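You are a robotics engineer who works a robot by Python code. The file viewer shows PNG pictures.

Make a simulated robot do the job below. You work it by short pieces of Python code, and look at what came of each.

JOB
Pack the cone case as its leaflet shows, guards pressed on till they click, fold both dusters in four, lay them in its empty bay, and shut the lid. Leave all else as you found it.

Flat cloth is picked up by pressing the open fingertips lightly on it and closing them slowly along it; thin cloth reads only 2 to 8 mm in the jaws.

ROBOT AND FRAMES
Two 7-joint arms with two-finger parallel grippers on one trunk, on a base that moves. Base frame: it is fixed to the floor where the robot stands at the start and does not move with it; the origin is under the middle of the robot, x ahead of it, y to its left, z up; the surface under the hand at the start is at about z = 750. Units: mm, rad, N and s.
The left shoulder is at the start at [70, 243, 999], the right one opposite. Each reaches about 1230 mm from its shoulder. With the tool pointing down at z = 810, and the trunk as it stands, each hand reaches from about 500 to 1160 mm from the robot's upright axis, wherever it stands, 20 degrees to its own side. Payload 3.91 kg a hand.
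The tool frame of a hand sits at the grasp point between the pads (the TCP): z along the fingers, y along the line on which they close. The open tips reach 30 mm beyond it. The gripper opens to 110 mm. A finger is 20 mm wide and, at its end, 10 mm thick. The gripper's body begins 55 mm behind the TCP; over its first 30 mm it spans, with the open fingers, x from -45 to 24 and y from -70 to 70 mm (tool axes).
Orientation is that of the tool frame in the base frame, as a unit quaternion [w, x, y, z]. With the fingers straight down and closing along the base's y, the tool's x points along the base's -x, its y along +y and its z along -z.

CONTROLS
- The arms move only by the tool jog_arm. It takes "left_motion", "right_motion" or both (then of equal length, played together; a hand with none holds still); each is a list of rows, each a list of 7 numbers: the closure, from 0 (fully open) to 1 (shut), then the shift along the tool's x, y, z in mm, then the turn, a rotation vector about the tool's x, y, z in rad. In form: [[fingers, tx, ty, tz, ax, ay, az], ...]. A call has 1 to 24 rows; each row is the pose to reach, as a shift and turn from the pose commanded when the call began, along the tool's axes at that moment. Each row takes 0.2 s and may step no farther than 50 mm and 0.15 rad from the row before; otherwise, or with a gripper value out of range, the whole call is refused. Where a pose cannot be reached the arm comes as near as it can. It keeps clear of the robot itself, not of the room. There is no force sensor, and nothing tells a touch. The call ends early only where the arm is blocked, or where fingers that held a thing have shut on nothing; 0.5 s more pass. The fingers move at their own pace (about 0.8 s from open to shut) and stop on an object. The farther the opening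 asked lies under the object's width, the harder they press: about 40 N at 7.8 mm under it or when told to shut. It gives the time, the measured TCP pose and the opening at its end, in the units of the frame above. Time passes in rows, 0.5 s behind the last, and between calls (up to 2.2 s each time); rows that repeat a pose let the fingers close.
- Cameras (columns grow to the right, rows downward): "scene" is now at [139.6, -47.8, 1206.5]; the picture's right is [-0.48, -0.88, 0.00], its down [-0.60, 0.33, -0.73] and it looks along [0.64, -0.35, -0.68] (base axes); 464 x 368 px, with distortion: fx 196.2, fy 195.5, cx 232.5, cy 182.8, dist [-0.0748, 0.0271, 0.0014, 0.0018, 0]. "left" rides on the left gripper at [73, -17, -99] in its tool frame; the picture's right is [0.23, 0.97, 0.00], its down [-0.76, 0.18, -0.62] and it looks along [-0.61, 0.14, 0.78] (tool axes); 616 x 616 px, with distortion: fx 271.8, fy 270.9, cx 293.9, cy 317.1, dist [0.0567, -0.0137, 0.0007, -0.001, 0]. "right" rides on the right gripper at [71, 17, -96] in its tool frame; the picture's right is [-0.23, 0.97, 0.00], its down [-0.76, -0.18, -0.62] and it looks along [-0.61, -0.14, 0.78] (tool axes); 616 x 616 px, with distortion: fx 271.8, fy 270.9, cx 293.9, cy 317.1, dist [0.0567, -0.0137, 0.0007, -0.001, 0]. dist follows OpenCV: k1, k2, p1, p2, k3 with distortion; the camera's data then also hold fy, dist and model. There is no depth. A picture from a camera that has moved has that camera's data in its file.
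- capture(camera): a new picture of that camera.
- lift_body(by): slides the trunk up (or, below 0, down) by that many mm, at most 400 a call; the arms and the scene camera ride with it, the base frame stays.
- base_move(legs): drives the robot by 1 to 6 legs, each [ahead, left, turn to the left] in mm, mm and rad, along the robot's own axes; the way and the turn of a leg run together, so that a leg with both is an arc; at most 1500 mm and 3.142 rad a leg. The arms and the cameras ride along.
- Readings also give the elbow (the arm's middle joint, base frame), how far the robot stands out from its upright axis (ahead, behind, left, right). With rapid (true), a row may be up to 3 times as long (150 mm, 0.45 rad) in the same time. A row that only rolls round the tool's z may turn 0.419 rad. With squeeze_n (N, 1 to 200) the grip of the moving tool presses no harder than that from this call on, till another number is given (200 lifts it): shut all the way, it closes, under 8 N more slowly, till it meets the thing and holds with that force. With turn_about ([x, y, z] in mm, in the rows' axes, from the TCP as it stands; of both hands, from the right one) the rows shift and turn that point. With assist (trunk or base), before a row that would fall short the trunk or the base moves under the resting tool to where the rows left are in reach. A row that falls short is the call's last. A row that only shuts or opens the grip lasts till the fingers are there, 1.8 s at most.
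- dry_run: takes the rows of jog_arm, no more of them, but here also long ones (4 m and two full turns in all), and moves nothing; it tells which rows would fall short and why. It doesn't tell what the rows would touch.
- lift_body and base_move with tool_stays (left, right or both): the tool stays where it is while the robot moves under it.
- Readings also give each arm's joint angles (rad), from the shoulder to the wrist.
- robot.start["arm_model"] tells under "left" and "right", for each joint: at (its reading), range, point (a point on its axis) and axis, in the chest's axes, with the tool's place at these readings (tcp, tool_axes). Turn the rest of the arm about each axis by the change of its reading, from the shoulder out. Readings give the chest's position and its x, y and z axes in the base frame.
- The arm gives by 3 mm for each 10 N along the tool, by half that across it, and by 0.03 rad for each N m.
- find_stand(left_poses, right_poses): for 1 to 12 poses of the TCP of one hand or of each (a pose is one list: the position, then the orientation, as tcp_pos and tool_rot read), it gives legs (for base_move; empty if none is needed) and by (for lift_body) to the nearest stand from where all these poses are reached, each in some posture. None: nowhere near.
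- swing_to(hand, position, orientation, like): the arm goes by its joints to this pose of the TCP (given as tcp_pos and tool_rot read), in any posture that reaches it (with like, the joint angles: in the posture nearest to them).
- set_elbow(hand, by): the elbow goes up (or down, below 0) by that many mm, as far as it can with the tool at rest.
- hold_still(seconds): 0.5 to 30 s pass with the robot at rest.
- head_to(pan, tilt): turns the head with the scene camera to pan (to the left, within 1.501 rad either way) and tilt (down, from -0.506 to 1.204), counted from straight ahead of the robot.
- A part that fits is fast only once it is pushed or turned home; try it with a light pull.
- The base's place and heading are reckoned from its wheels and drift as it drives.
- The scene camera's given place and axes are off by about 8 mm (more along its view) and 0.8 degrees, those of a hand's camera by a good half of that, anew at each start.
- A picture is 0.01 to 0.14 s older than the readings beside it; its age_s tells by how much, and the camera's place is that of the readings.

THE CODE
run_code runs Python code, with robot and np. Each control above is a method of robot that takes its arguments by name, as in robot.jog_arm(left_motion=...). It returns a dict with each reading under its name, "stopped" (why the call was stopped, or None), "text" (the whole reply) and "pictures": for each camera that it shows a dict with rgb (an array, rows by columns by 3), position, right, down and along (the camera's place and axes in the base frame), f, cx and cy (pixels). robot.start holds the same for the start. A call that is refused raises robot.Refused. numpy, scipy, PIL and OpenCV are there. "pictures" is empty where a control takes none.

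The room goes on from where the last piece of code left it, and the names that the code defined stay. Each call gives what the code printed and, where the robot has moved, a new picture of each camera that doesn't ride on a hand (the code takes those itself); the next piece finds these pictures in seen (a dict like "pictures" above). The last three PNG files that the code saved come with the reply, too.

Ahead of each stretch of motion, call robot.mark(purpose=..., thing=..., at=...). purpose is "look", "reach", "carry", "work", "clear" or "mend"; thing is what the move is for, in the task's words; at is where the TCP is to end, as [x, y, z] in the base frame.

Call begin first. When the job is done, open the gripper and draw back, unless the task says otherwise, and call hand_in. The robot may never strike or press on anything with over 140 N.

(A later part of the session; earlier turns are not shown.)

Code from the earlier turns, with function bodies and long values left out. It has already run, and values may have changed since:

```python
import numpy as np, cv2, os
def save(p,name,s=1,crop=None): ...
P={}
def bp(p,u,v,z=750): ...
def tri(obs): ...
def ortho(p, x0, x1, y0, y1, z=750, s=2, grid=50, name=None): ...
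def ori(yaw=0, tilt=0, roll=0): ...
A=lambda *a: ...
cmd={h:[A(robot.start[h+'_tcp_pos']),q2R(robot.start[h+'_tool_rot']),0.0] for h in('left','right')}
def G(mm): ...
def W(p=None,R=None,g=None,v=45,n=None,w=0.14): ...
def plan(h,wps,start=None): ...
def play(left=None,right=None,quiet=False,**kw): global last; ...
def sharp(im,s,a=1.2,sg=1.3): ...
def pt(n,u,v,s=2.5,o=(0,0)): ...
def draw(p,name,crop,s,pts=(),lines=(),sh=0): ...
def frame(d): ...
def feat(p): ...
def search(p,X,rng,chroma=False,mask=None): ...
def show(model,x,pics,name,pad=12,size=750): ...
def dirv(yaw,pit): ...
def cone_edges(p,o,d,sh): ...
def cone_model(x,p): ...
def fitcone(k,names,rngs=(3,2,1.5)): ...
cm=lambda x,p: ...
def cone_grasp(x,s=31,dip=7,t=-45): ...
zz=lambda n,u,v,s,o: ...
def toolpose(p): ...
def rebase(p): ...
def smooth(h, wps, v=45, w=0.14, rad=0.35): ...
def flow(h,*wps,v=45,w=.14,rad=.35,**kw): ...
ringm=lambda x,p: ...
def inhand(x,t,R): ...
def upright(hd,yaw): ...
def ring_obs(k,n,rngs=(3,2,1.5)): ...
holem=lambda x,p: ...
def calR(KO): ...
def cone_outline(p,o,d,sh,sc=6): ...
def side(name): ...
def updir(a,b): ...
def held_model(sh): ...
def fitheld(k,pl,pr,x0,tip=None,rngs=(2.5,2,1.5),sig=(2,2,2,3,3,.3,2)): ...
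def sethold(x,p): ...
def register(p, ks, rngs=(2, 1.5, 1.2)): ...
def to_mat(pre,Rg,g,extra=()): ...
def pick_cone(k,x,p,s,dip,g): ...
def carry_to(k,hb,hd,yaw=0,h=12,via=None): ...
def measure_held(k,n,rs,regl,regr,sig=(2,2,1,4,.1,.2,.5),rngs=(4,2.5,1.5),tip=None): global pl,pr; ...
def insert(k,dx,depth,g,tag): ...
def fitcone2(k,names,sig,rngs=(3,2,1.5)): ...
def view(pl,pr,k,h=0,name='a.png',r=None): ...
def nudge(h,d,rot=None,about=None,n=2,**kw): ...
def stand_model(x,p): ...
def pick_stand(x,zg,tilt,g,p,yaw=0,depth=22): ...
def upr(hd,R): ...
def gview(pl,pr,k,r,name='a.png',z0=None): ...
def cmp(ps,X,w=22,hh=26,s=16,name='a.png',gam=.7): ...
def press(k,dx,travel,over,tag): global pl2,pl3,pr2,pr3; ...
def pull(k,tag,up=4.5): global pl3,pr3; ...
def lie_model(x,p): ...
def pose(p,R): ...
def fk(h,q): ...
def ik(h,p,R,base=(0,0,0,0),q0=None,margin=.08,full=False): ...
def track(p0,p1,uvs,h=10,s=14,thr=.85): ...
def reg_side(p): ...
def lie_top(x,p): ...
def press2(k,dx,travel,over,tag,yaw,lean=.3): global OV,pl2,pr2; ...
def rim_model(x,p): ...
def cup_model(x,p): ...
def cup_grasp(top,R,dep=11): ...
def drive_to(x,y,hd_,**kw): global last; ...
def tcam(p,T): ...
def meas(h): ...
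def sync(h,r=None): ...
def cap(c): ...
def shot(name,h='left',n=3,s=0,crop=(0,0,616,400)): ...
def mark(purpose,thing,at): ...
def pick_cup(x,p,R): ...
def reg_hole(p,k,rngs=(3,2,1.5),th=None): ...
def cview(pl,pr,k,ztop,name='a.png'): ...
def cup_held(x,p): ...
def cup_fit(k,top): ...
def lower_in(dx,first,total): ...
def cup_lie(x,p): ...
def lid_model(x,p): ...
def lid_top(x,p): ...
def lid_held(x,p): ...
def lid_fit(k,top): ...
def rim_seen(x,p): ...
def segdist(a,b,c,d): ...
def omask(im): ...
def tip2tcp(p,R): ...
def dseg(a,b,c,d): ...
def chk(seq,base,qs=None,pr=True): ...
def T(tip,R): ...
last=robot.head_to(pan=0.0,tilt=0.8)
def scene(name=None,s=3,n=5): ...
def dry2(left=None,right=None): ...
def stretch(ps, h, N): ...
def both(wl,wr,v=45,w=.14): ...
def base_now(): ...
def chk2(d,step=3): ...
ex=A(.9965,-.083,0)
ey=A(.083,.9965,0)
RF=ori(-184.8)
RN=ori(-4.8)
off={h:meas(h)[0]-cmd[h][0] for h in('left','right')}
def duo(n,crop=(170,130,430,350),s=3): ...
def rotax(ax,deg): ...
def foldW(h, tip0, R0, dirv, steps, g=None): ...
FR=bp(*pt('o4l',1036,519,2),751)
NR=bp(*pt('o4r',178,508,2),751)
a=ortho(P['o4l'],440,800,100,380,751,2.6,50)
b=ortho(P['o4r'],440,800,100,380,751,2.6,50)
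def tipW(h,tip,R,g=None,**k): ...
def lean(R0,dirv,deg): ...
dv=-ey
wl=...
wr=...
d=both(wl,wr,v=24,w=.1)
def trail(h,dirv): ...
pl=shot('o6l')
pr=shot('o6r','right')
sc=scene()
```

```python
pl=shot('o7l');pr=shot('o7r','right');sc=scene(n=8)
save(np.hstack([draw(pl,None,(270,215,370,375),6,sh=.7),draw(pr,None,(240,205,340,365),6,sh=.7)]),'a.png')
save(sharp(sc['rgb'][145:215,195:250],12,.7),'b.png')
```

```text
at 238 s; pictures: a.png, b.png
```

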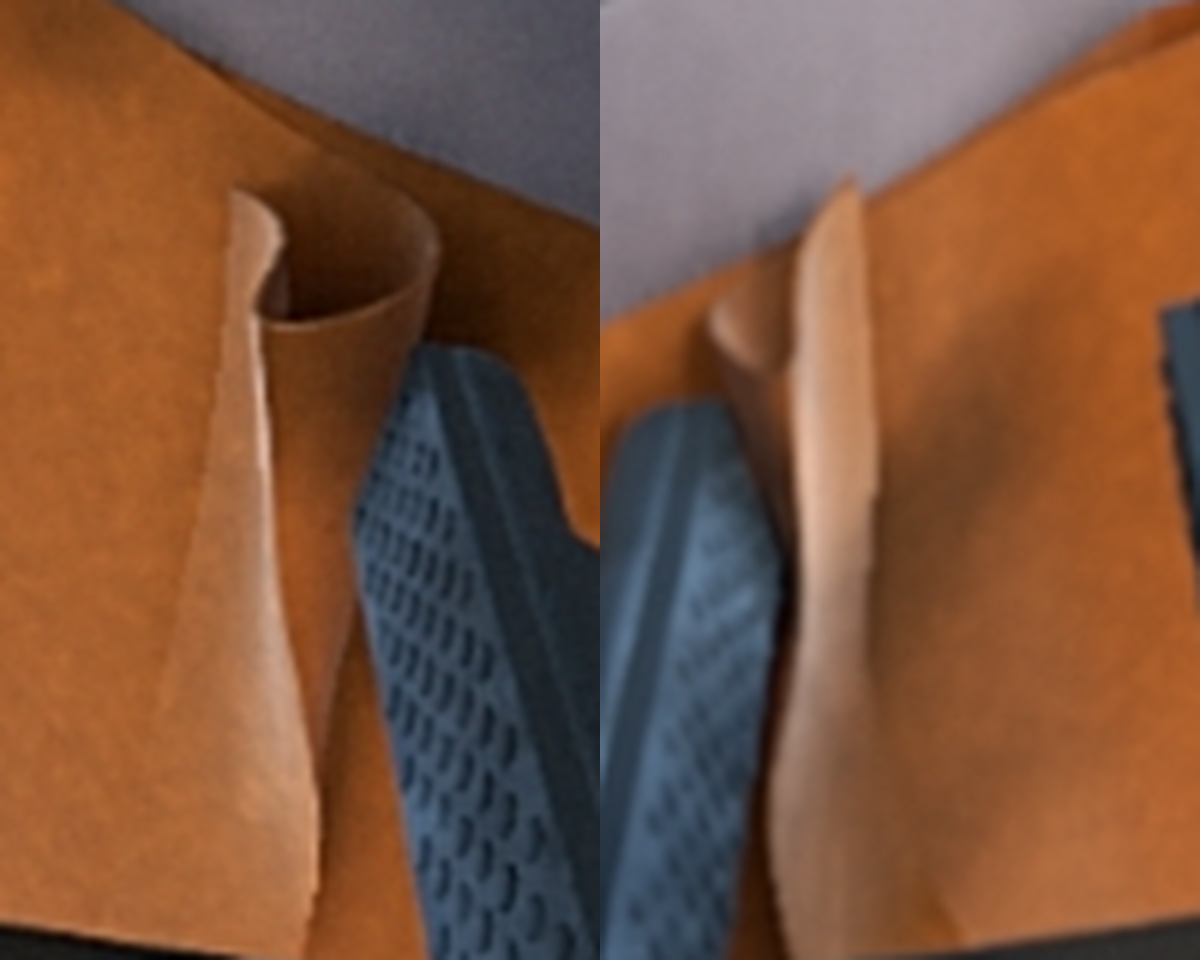

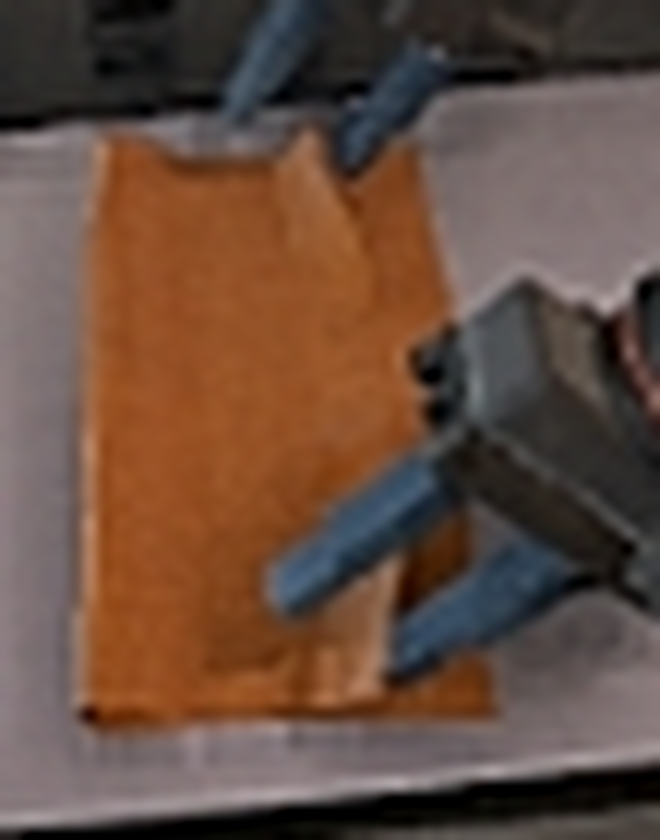

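```python
mark('work','orange duster',(731,105,790))
wl=[tipW('left',(737,192,764),lean(RF,dv,12)),tipW('left',(736,186,759),RF),tipW('left',(731,106,759),RF)]
wr=[tipW('right',(483,212,766),lean(RN,dv,16)),tipW('right',(482,207,759),RN),tipW('right',(476,129,759),RN)]
a=plan('left',[dict(wl[0],n=4),dict(wl[1],n=2),dict(wl[2],n=5)]);b=plan('right',[dict(wr[0],n=4),dict(wr[1],n=2),dict(wr[2],n=5)])
play(left=a,right=b)
pl=shot('o8l');pr=shot('o8r','right');sc=scene(n=8);save(sc,'s.png',6,(150,110,310,230))
save(np.hstack([draw(pl,None,(20,90,400,370),2),draw(pr,None,(190,90,570,370),2)]),'a.png')
```

```text
left tcp [730.9 105.6 789.5] err [ 0.8 -0.6 -0.3] rot err(deg) [-0.  -0.1 -0.1] gap 39.9 t 241.1
right tcp [475.  129.4 788.8] err [-0.1 -0.5 -0.5] rot err(deg) [ 0.2 -0.2 -0.1] gap 40.0 t 241.1
at 241 s; pictures: scene, s.png, a.png
```

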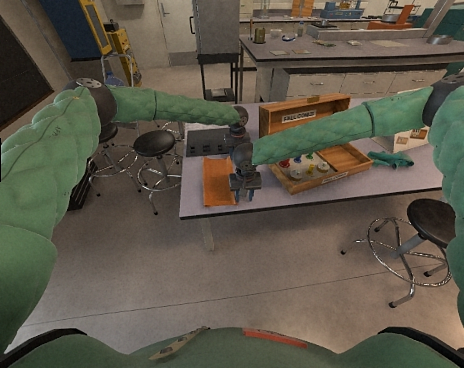

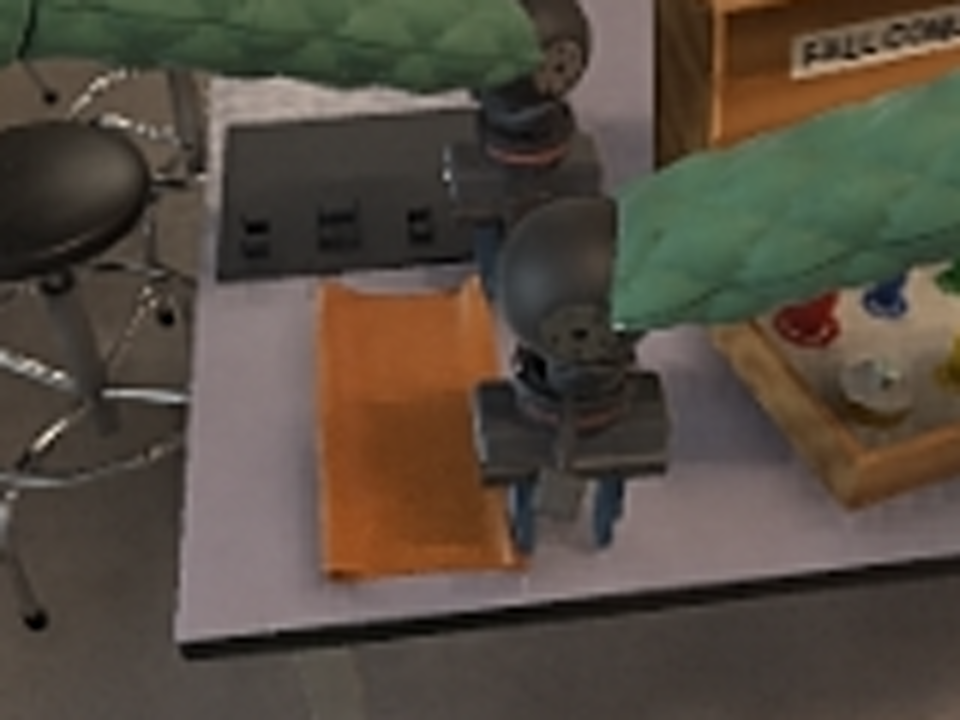

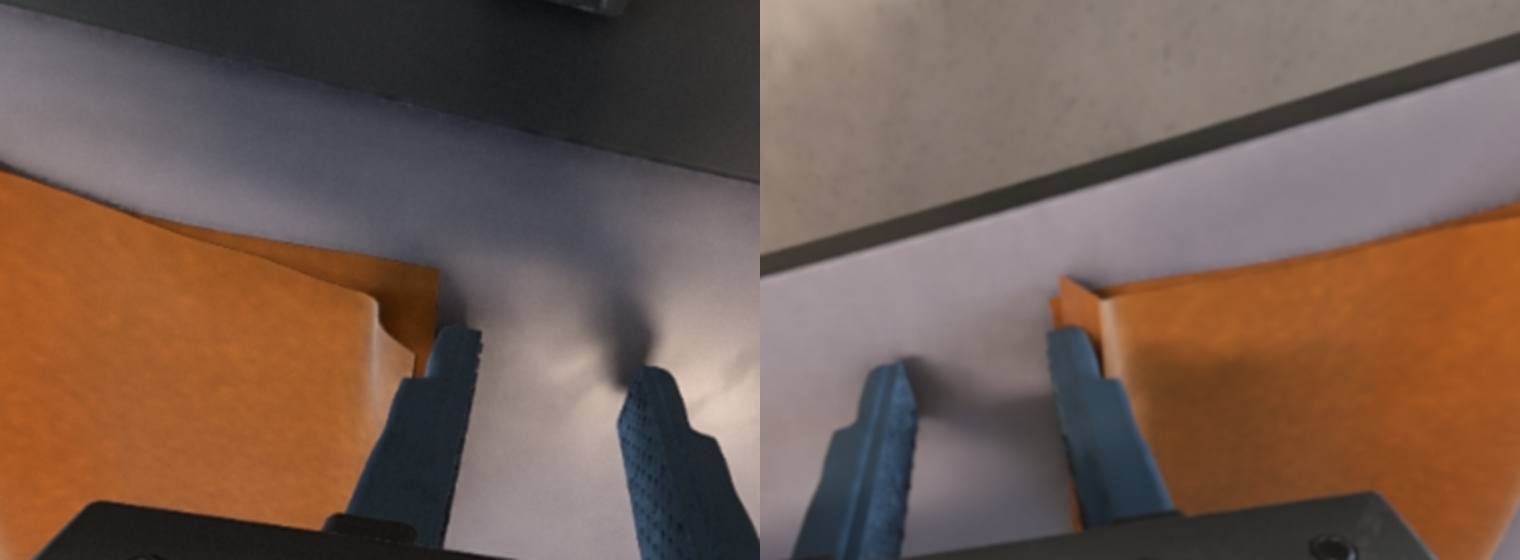

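```python
print('FR',bp(*pt('o8l',439,268,2,(20,90)),751),'topFR',bp(*pt('o8l',414,354,2,(20,90)),770),'NR',bp(*pt('o8r',1051-760,299,2,(190,90)),751))
RL2=ori(-95,7);RR2=ori(85,7)
d=both([W((735,125,830),ori(-175,0)),W((742,235,850),ori(-125,4),G(44)),tipW('left',(749,259,795),RL2)],
       [W((482,128,830),ori(0,0)),W((600,135,860),ori(45,4),G(44)),tipW('right',(738,158,795),RR2)])
dry2(**d);chk2(d,2)
```

```text
FR [754.2 138.9 751. ] topFR [739.9 141.6 770. ] NR [462.8 154.7 751. ]
13 every row is in reach
1 | l e0 j4 1.34 j5 1.74 j6 -1.21 j7 -1.86 elb [517, 547, 1188] obs 151 | r e0 j4 2.01 j5 1.51 j6 -1.17 j7 1.17 elb [321, -300, 1214] obs 255 | arms 224
3 | l e0 j4 1.38 j5 1.77 j6 -1.20 j7 -1.63 elb [514, 577, 1198] obs 183 | r e0 j4 1.93 j5 1.54 j6 -1.17 j7 0.85 elb [327, -291, 1217] obs 229 | arms 207
5 | l e0 j4 1.41 j5 1.79 j6 -1.19 j7 -1.40 elb [509, 606, 1206] obs 215 | r e0 j4 1.84 j5 1.57 j6 -1.16 j7 0.52 elb [335, -281, 1216] obs 205 | arms 183
7 | l e0 j4 1.44 j5 1.81 j6 -1.17 j7 -1.18 elb [503, 633, 1212] obs 246 | r e0 j4 1.73 j5 1.61 j6 -1.16 j7 0.18 elb [346, -265, 1206] obs 179 | arms 161
9 | l e0 j4 1.46 j5 1.82 j6 -1.13 j7 -0.95 elb [498, 653, 1212] obs 268 | r e0 j4 1.58 j5 1.65 j6 -1.16 j7 -0.19 elb [363, -241, 1185] obs 144 | arms 140
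11 | l e0 j4 1.47 j5 1.82 j6 -1.08 j7 -0.71 elb [495, 666, 1209] obs 284 | r e0 j4 1.41 j5 1.70 j6 -1.18 j7 -0.56 elb [381, -210, 1161] obs 113 | arms 129
12 | l e0 j4 1.47 j5 1.81 j6 -1.06 j7 -0.63 elb [494, 669, 1209] obs 289 | r e0 j4 1.35 j5 1.72 j6 -1.19 j7 -0.67 elb [386, -199, 1153] obs 105 | arms 129
at 241 s; pictures: scene
```

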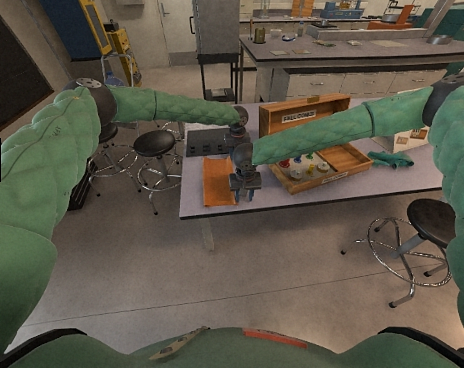

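```python
d=both([W((731,106,835),ori(-178,0)),W((742,235,855),ori(-125,4),G(44)),tipW('left',(749,259,795),RL2)],
       [W((476,126,835),ori(0,0)),W((600,135,860),ori(45,4),G(44)),tipW('right',(738,158,795),RR2)])
mark('reach','orange duster',(738,155,782))
play(**d);print(last['right_elbow'])
pl=shot('o9l',s=2);pr=shot('o9r','right',s=2);sc=scene(n=8);save(sc,'s.png',6,(150,110,310,230))
```

```text
left tcp [748.4 261.1 826.1] err [ 0.  -1.8  0.5] rot err(deg) [-0.3 -0.1 -0. ] gap 42.9 t 245.2
right tcp [737.  154.4 825.2] err [ 0.2 -0.8  0.1] rot err(deg) [ 0.1 -0.1 -0. ] gap 43.0 t 245.2
[386.0, -200.0, 1167.0]
at 245 s; pictures: scene, o9l.png, o9r.png, s.png
```

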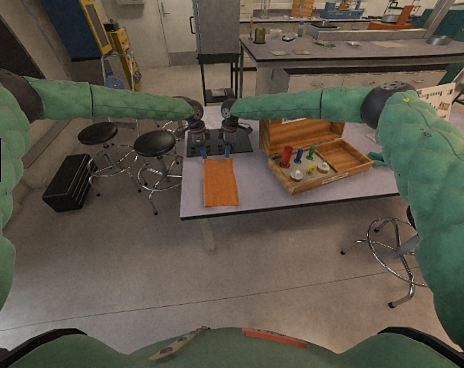

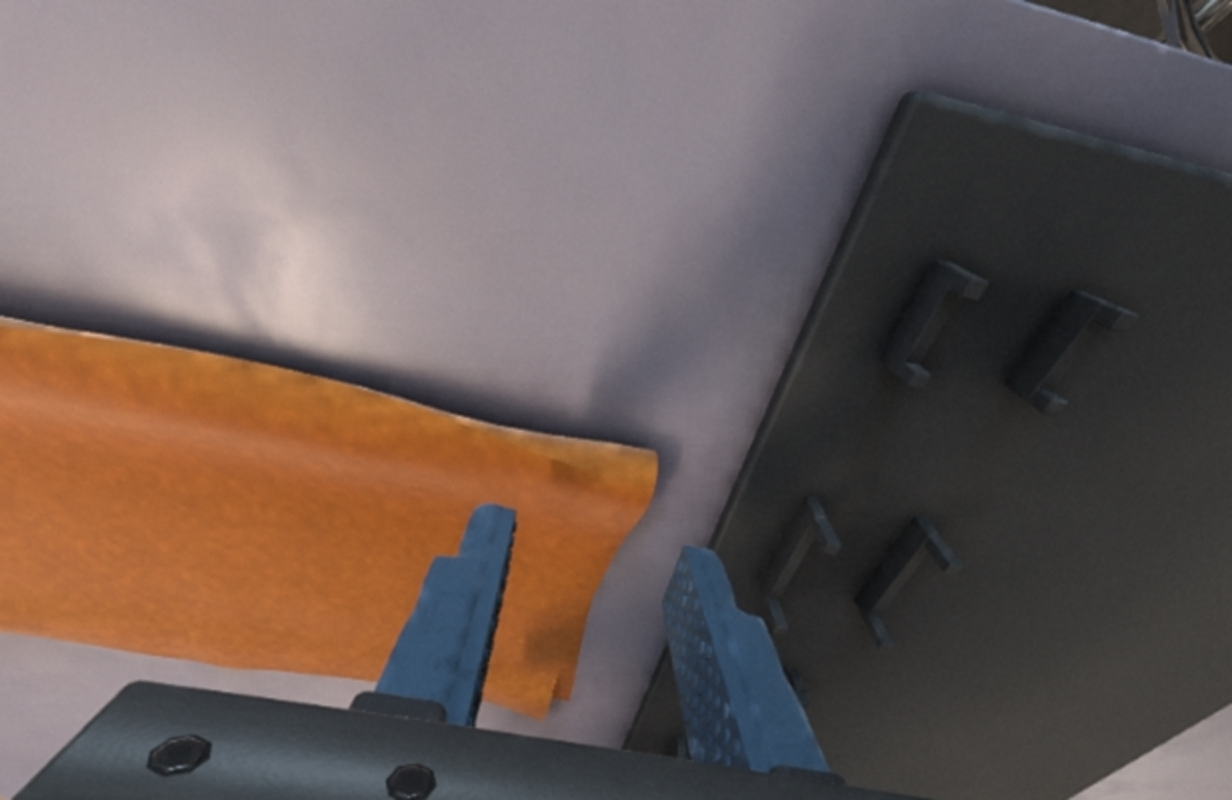

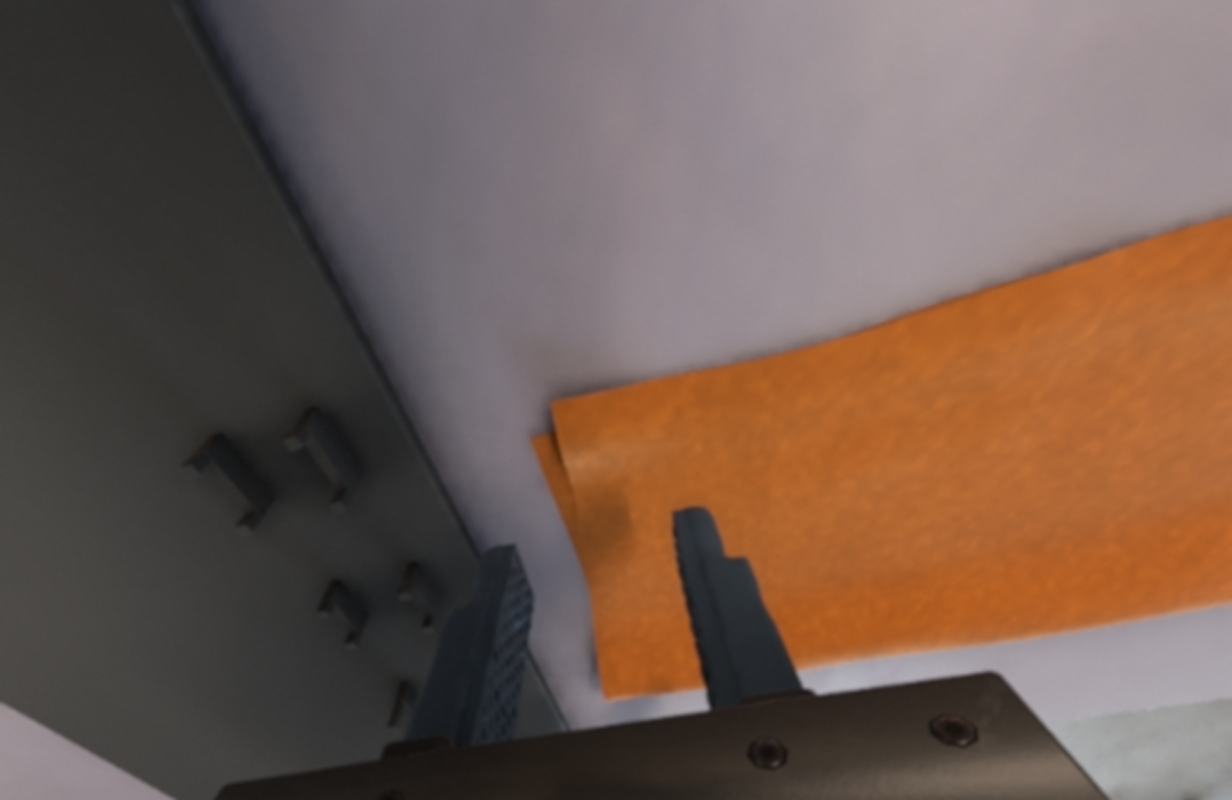

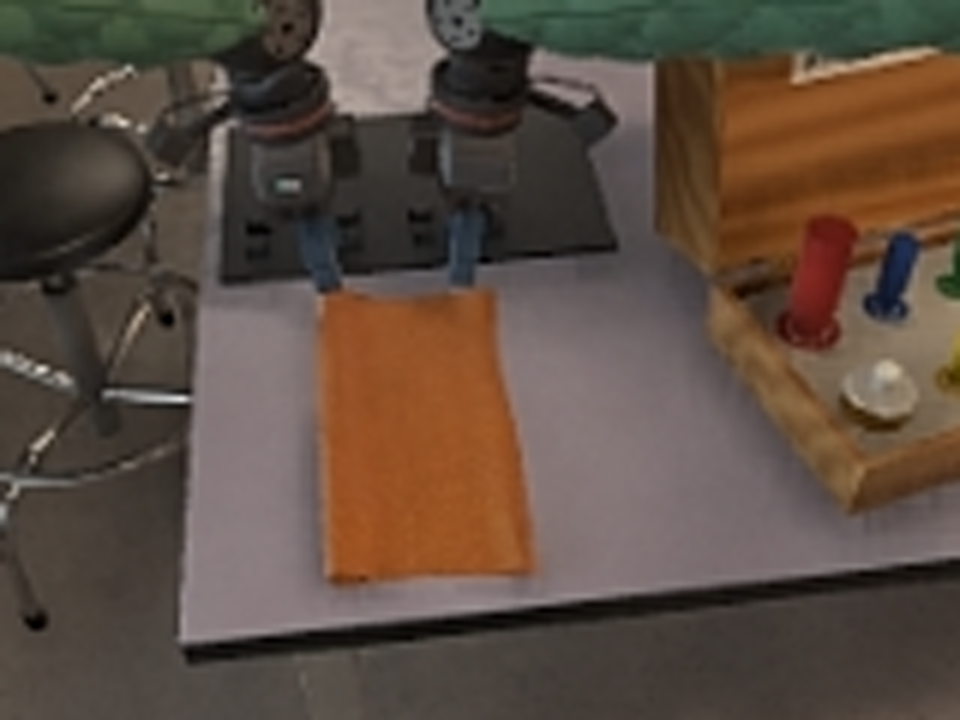

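```python
print('top corner',tri([pt('o9l',544,719,2),pt('o9r',552,402,2)]))
print('bottom corner',tri([pt('o9l',570,700,2),pt('o9r',531,437,2)]))
print('spine',tri([pt('o9l',659,458,2),pt('o9r',605,697,2)]))
a=ortho(P['o9l'],640,800,110,310,753,3.8,25);b=ortho(P['o9r'],640,800,110,310,753,3.8,25);save(np.hstack([a,b]),'a.png')
ortho(sc,420,800,80,380,753,2.5,50,'b.png')
```

```text
top corner (array([741.9, 127.3, 755. ]), [0.1, 0.1])
bottom corner (array([753.3, 137.7, 749.8]), [0.1, 0.1])
spine (array([766.8, 269.8, 757. ]), [1.1, 1.1])
at 245 s; pictures: a.png, b.png
```

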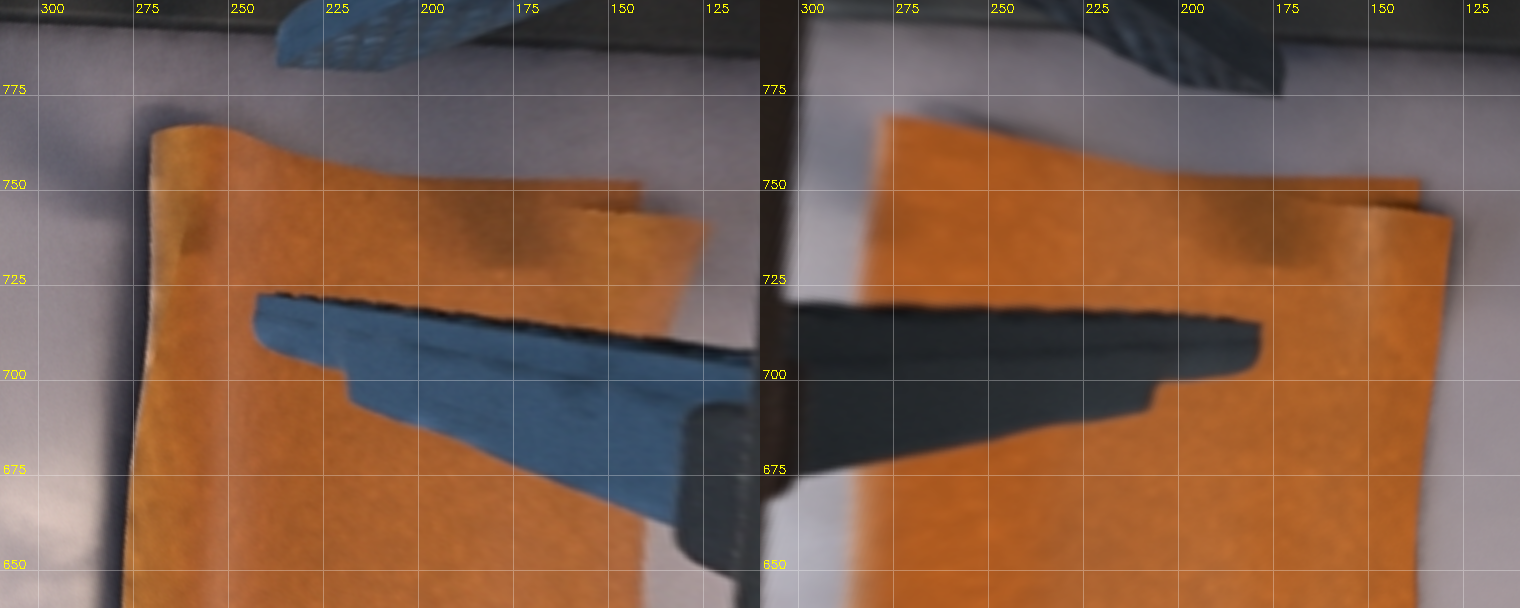

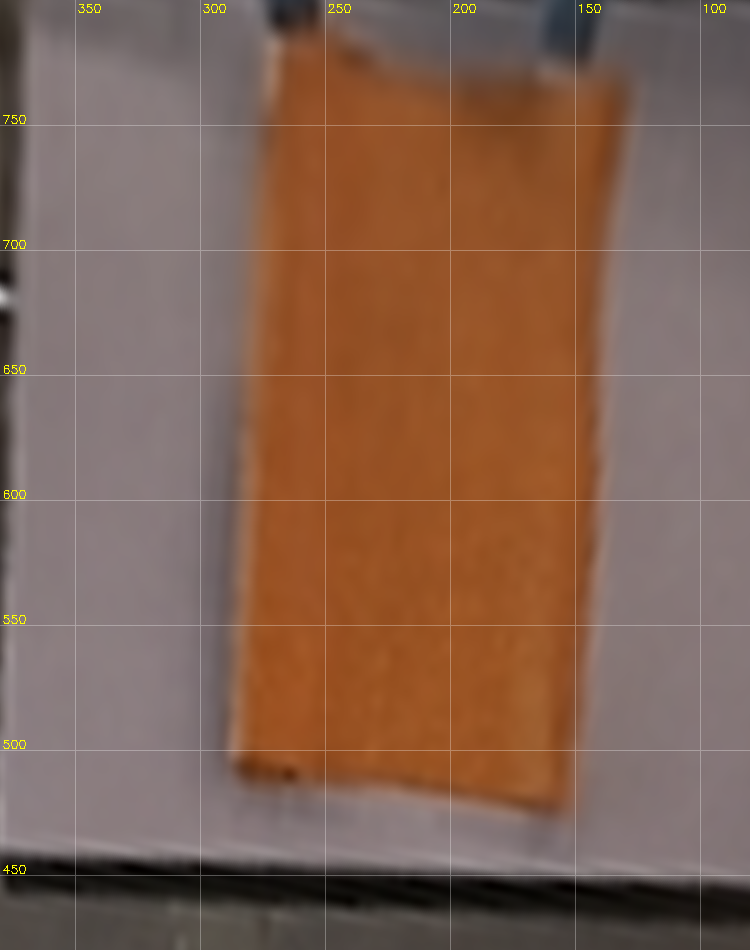

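```python
off={h:meas(h)[0]-cmd[h][0] for h in('left','right')}
RLp=lean(RL2,ex,3.5);RRp=lean(RR2,ex,3.5)
tL=A(745,253,749);tR=A(732,154,749)
play(left=plan('left',[tipW('left',tL+A(0,0,10),RLp,G(48),n=2),tipW('left',tL,RLp,n=2)]),right=plan('right',[tipW('right',tR+A(0,0,10),RRp,G(48),n=2),tipW('right',tR,RRp,n=2)]))
pl,pr=duo('p1')
```

```text
left tcp [747.1 256.9 782.8] err [-0.  -1.3  4.6] rot err(deg) [-0.2 -0.4 -0.1] gap 47.9 t 246.2
right tcp [733.3 150.9 782.9] err [-0.  -0.1  4.3] rot err(deg) [ 0.1 -0.2 -0. ] gap 47.5 t 246.2
at 246 s; pictures: scene, p1.png
```

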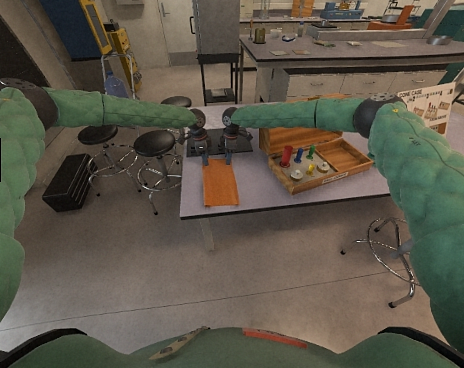

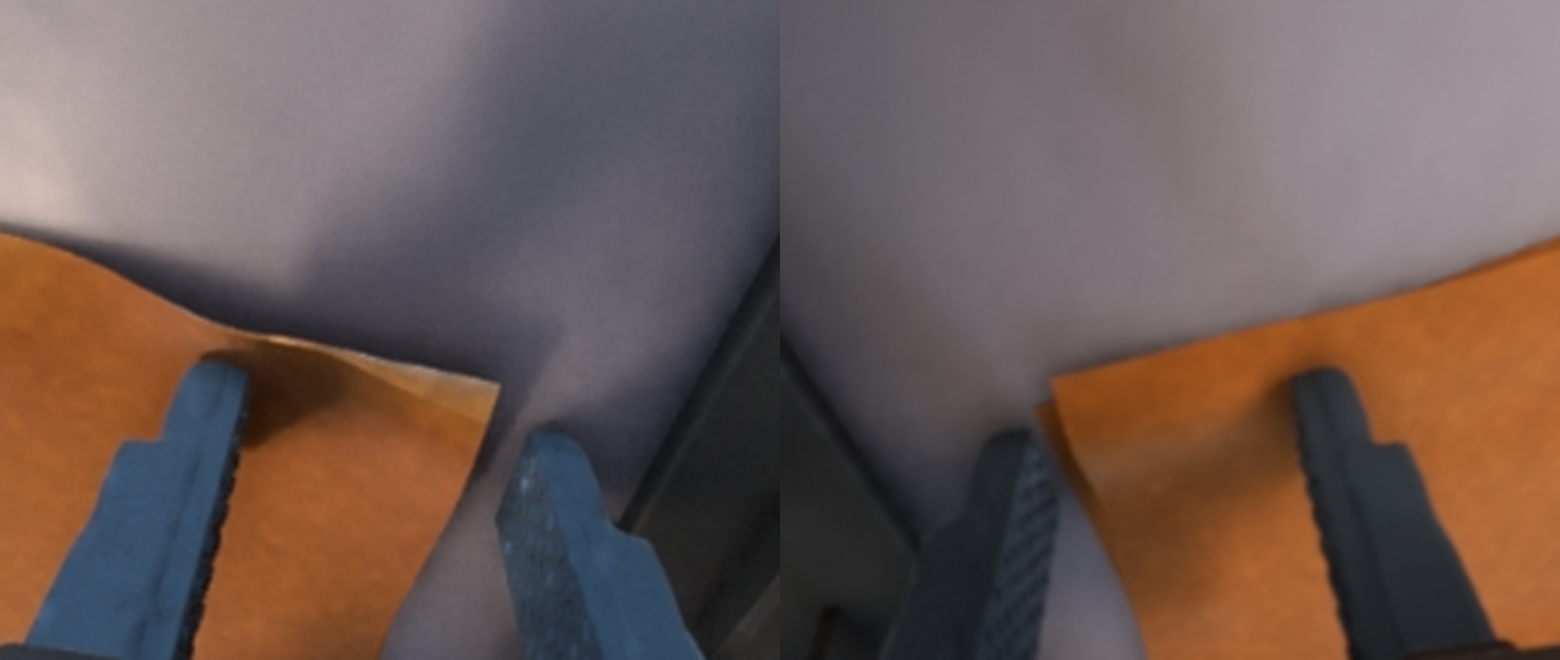

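```python
mark('work','orange duster',tR-22*ex+A(0,0,33))
play(left=plan('left',[tipW('left',tL-22*ex,RLp,G(0),n=8)]),right=plan('right',[tipW('right',tR-22*ex,RRp,G(0),n=8)]))
pl,pr=duo('p2',(210,170,390,340),4.3)
```

```text
left tcp [726.3 258.1 782.5] err [ 1.1 -2.   4.3] rot err(deg) [-0.3 -0.1  0.3] gap 3.3 t 248.4
right tcp [712.2 152.6 782.2] err [ 0.8 -0.2  3.6] rot err(deg) [0.2 0.2 0.2] gap 6.1 t 248.4
at 248 s; pictures: scene, p2.png
```

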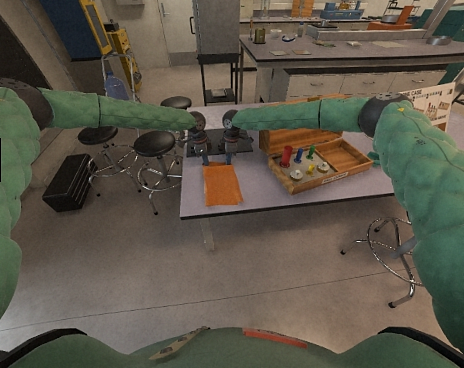

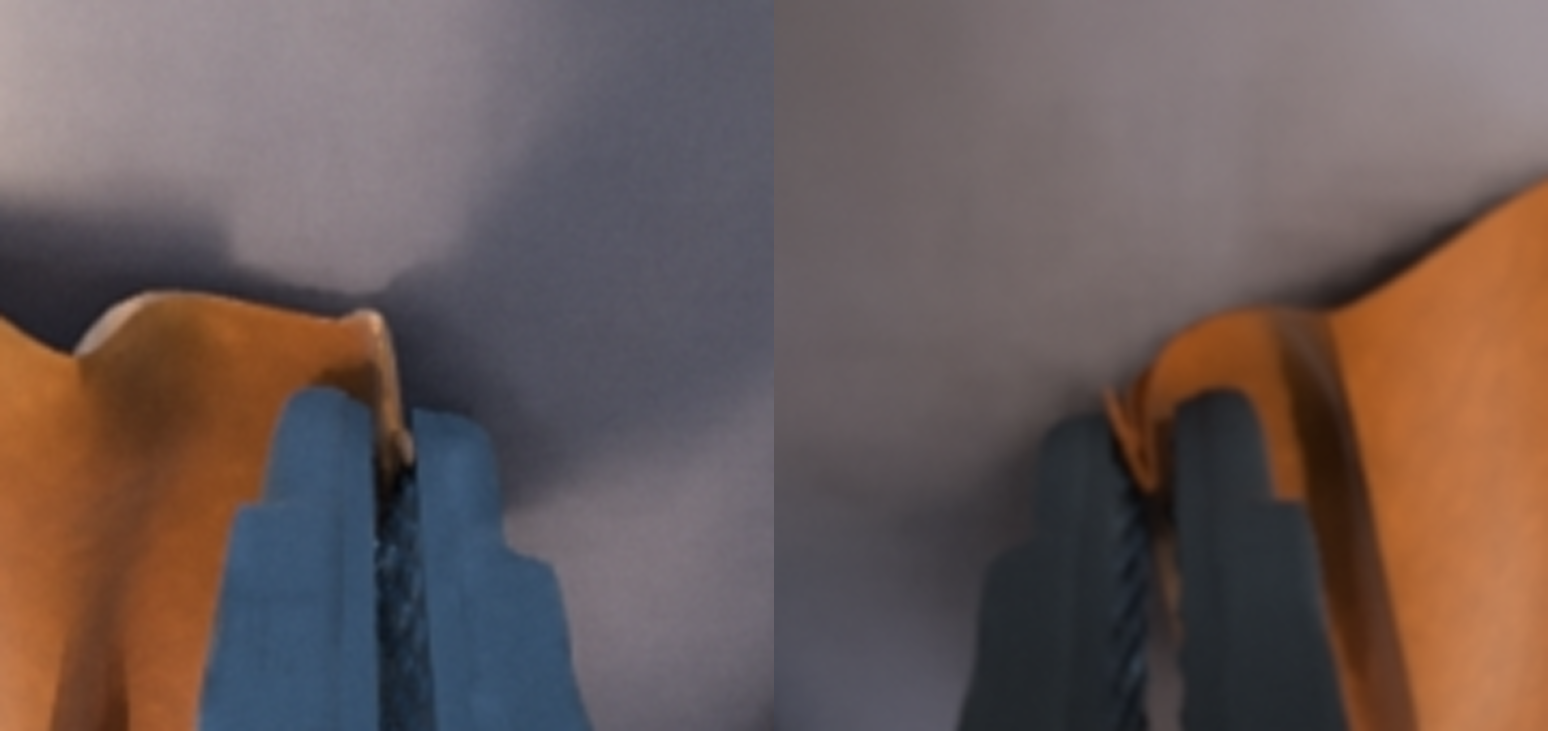

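```python
d2v=-ex
wl=[tipW('left',tL-24*ex+A(0,0,22),lean(RL2,d2v,0)),tipW('left',tL-42*ex+A(0,0,70),lean(RL2,d2v,6))]
wr=[tipW('right',tR-24*ex+A(0,0,22),lean(RR2,d2v,0)),tipW('right',tR-42*ex+A(0,0,70),lean(RR2,d2v,6))]
play(**both(wl,wr,v=22,w=.1))
pl=shot('p3l',s=2);pr=shot('p3r','right',s=2);sc=scene(n=8);save(sc,'s.png',6,(150,110,310,230))
```

```text
left tcp [700.9 260.6 847.9] err [ 0.6 -1.5 -0.2] rot err(deg) [-0.   0.1 -0. ] gap 2.1 t 249.9
right tcp [687.1 154.4 847.6] err [ 0.6 -0.5 -0.9] rot err(deg) [0.2 0.2 0.2] gap 3.1 t 249.9
at 250 s; pictures: scene, p3l.png, p3r.png, s.png
```

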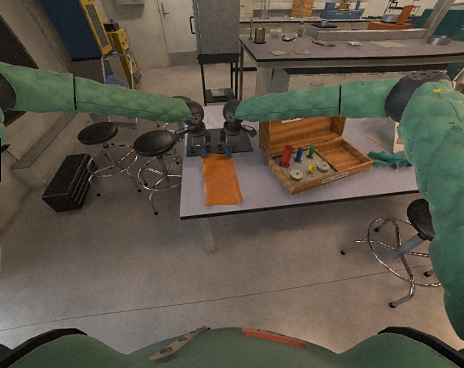

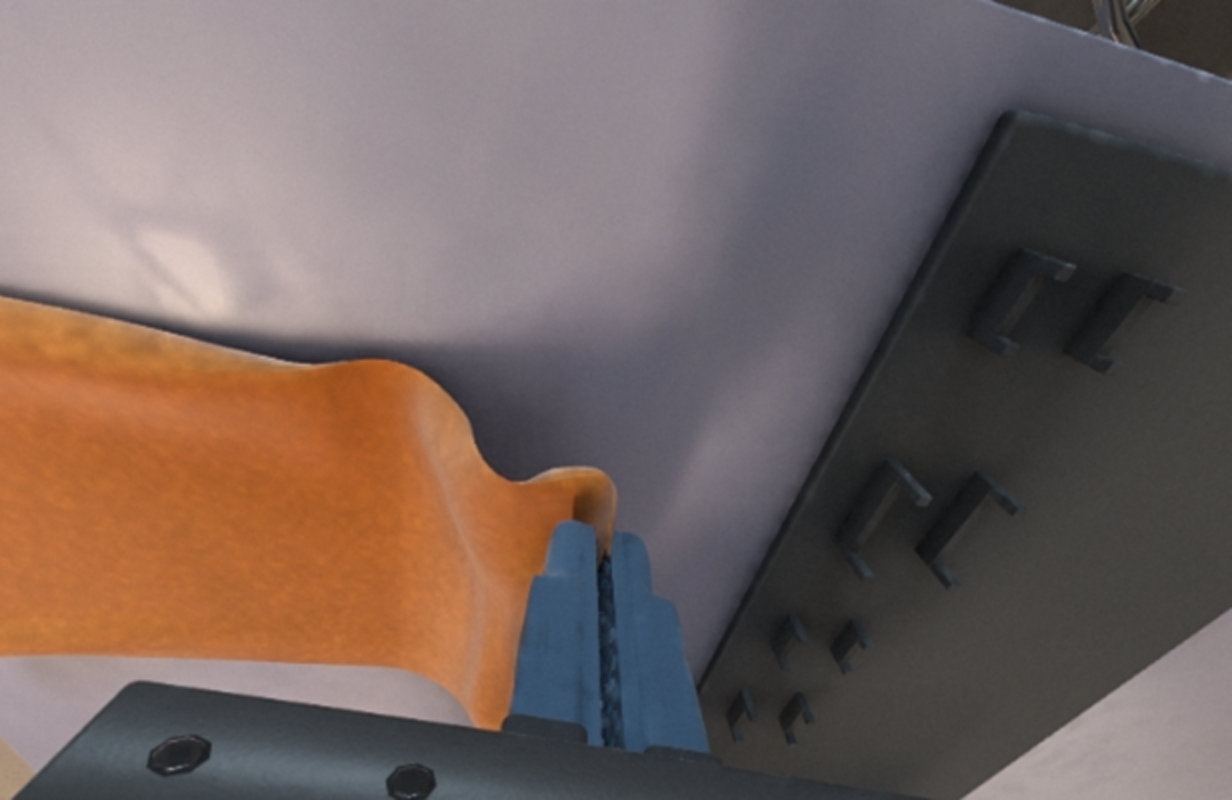

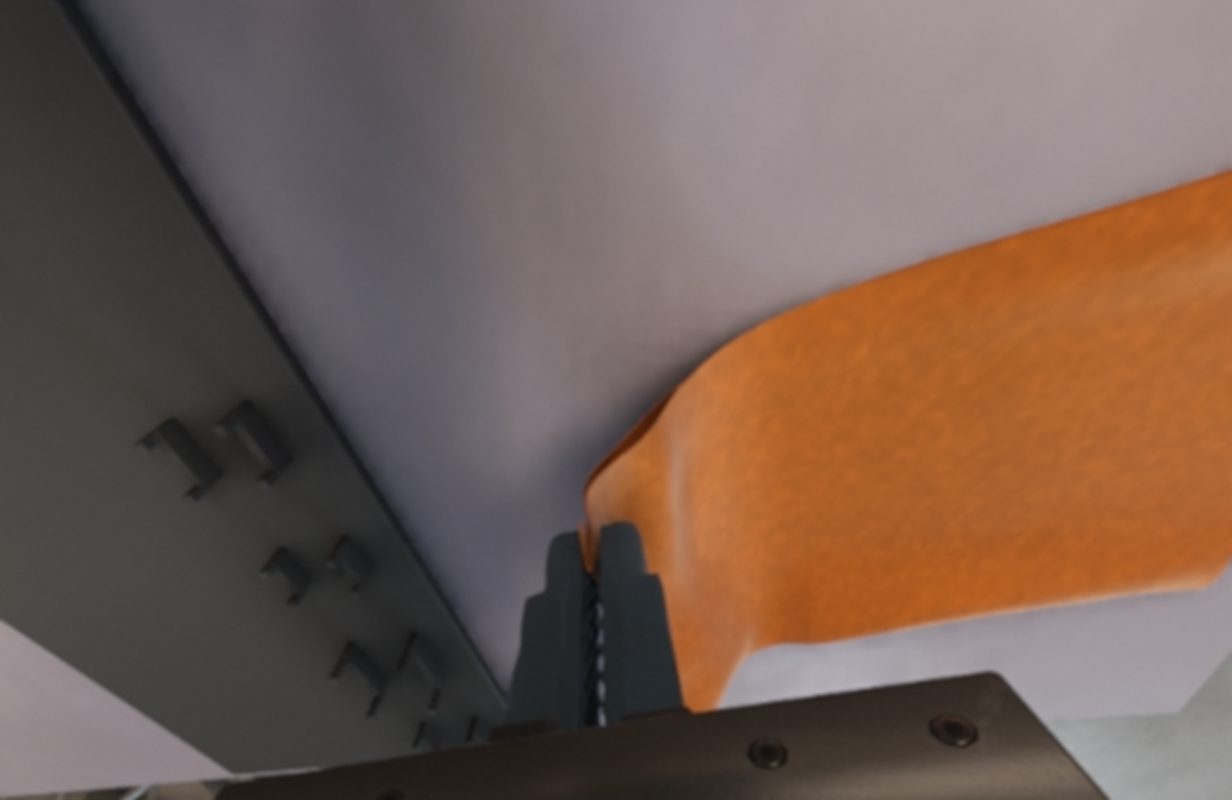

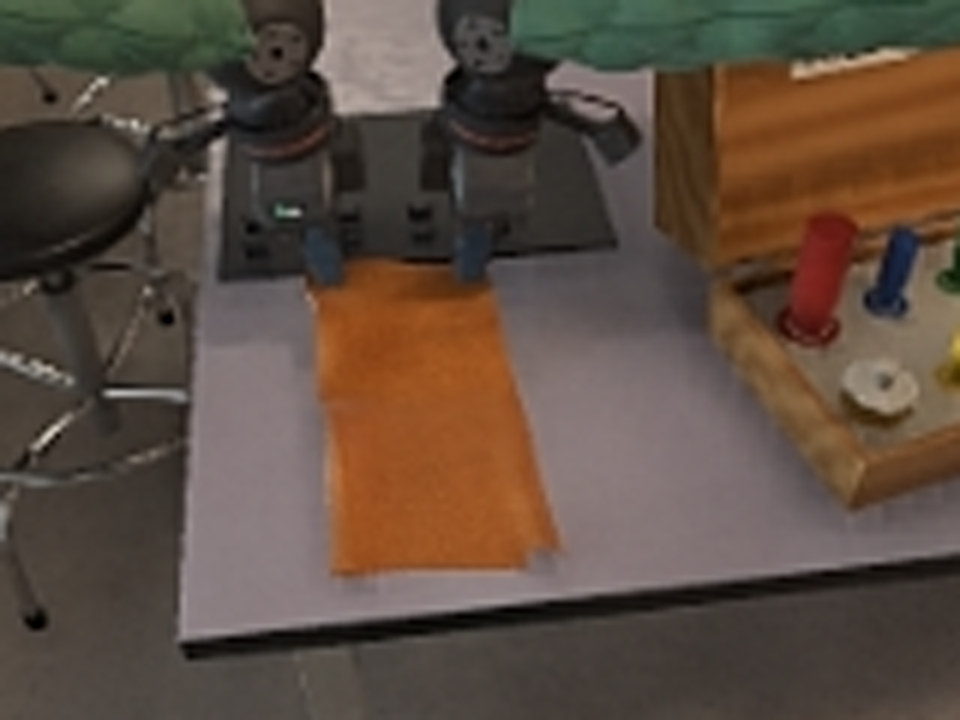

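```python
sc=scene(n=12);P['p3s']=sc
ortho(sc,420,800,80,380,753,2.5,50,'b.png')
save(sharp(sc['rgb'][185:215,198:252],22,.7),'a.png')
save(P['p3r'],'c.png',3,(330,60,616,380))
# scene offset from fixed marks
print(bp(sc,(185+.5)/6-.5+150,(640+.5)/6-.5+110,749.6),bp(*pt('o1r',1138,305),749.6))
```

```text
[460.9 378.8 749.6] [450.2 383.8 749.6]
at 250 s; pictures: b.png, a.png, c.png
```

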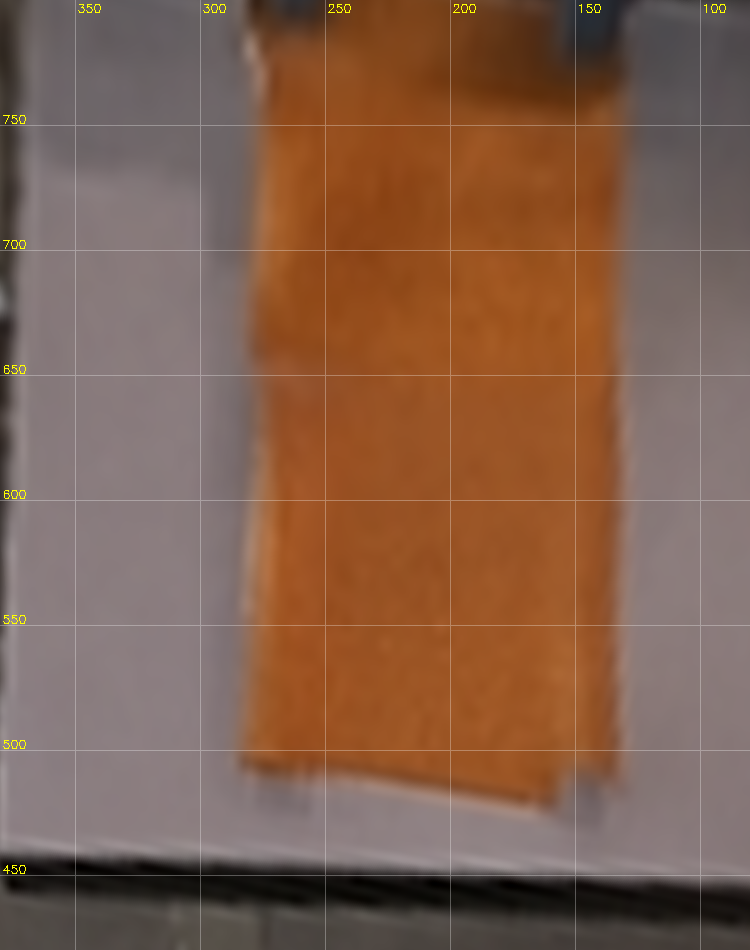

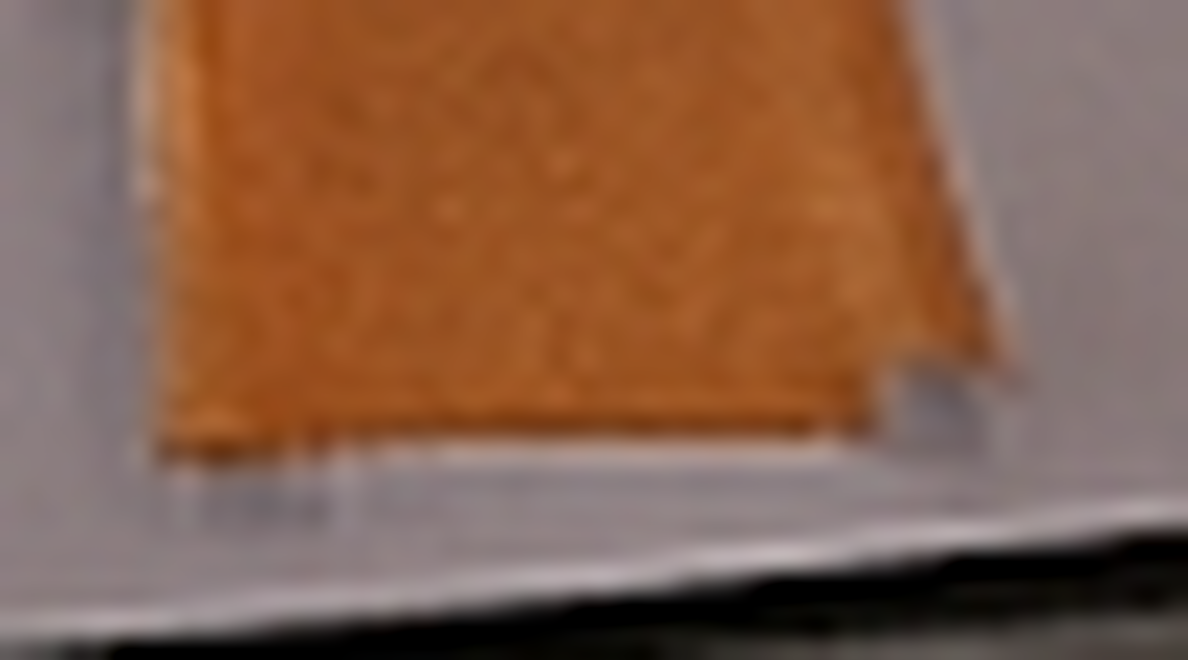

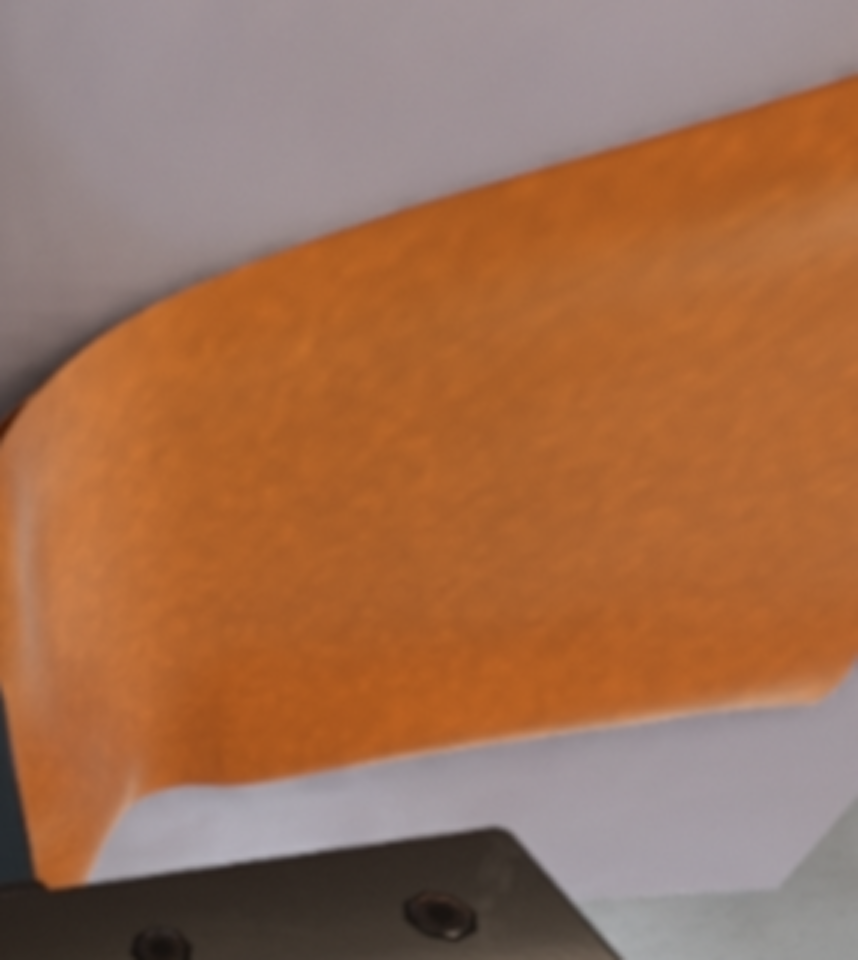

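```python
arcp=[(.22,850,14),(.47,858,24),(.74,836,34),(.93,796,42),(1,769,45)]
sL=A(703,257,0);eL=A(502,270,0);sR=A(690,158,0);eR=A(503,170,0)
wl=[tipW('left',sL+(eL-sL)*t+A(0,0,z),lean(RL2,d2v,l)) for t,z,l in arcp]
wr=[tipW('right',sR+(eR-sR)*t+A(0,0,z),lean(RR2,d2v,l)) for t,z,l in arcp]
d=both(wl,wr,v=28,w=.1);dry2(**d);chk2(d,4)
```

```text
11 every row is in reach
3 | l e0 j4 2.01 j5 1.22 j6 -0.99 j7 -0.05 elb [456, 747, 1258] obs 332 | r e0 j4 1.92 j5 1.21 j6 -1.07 j7 -0.17 elb [330, -288, 1204] obs 223 | arms 129
7 | l e0 j4 2.27 j5 0.63 j6 -1.20 j7 0.33 elb [456, 763, 1195] obs 389 | r e0 j4 2.18 j5 0.64 j6 -1.20 j7 0.16 elb [310, -316, 1142] obs 297 | arms 129
10 | l e0 j4 2.31 j5 0.32 j6 -1.33 j7 0.46 elb [463, 750, 1137] obs 416 | r e0 j4 2.23 j5 0.34 j6 -1.28 j7 0.28 elb [305, -314, 1088] obs 326 | arms 129
at 250 s; pictures: scene
```

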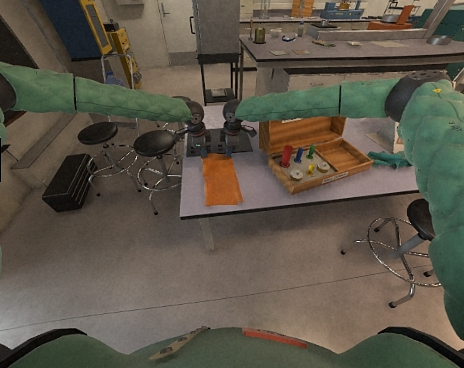

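```python
mark('work','orange duster',d['right'][-1][0])
play(**d)
pl=shot('p4l',s=2);pr=shot('p4r','right',s=2);sc=scene(n=8);save(sc,'s.png',6,(150,130,310,250))
```

```text
left tcp [481.4 274.2 790.3] err [ 0.  -2.9  0.8] rot err(deg) [ 0.1  0.2 -0. ] gap 2.1 t 252.6
right tcp [481.7 167.9 789.6] err [ 0.2 -1.  -0.3] rot err(deg) [-0.2  0.1  0.2] gap 3.1 t 252.6
at 253 s; pictures: scene, p4l.png, p4r.png, s.png
```

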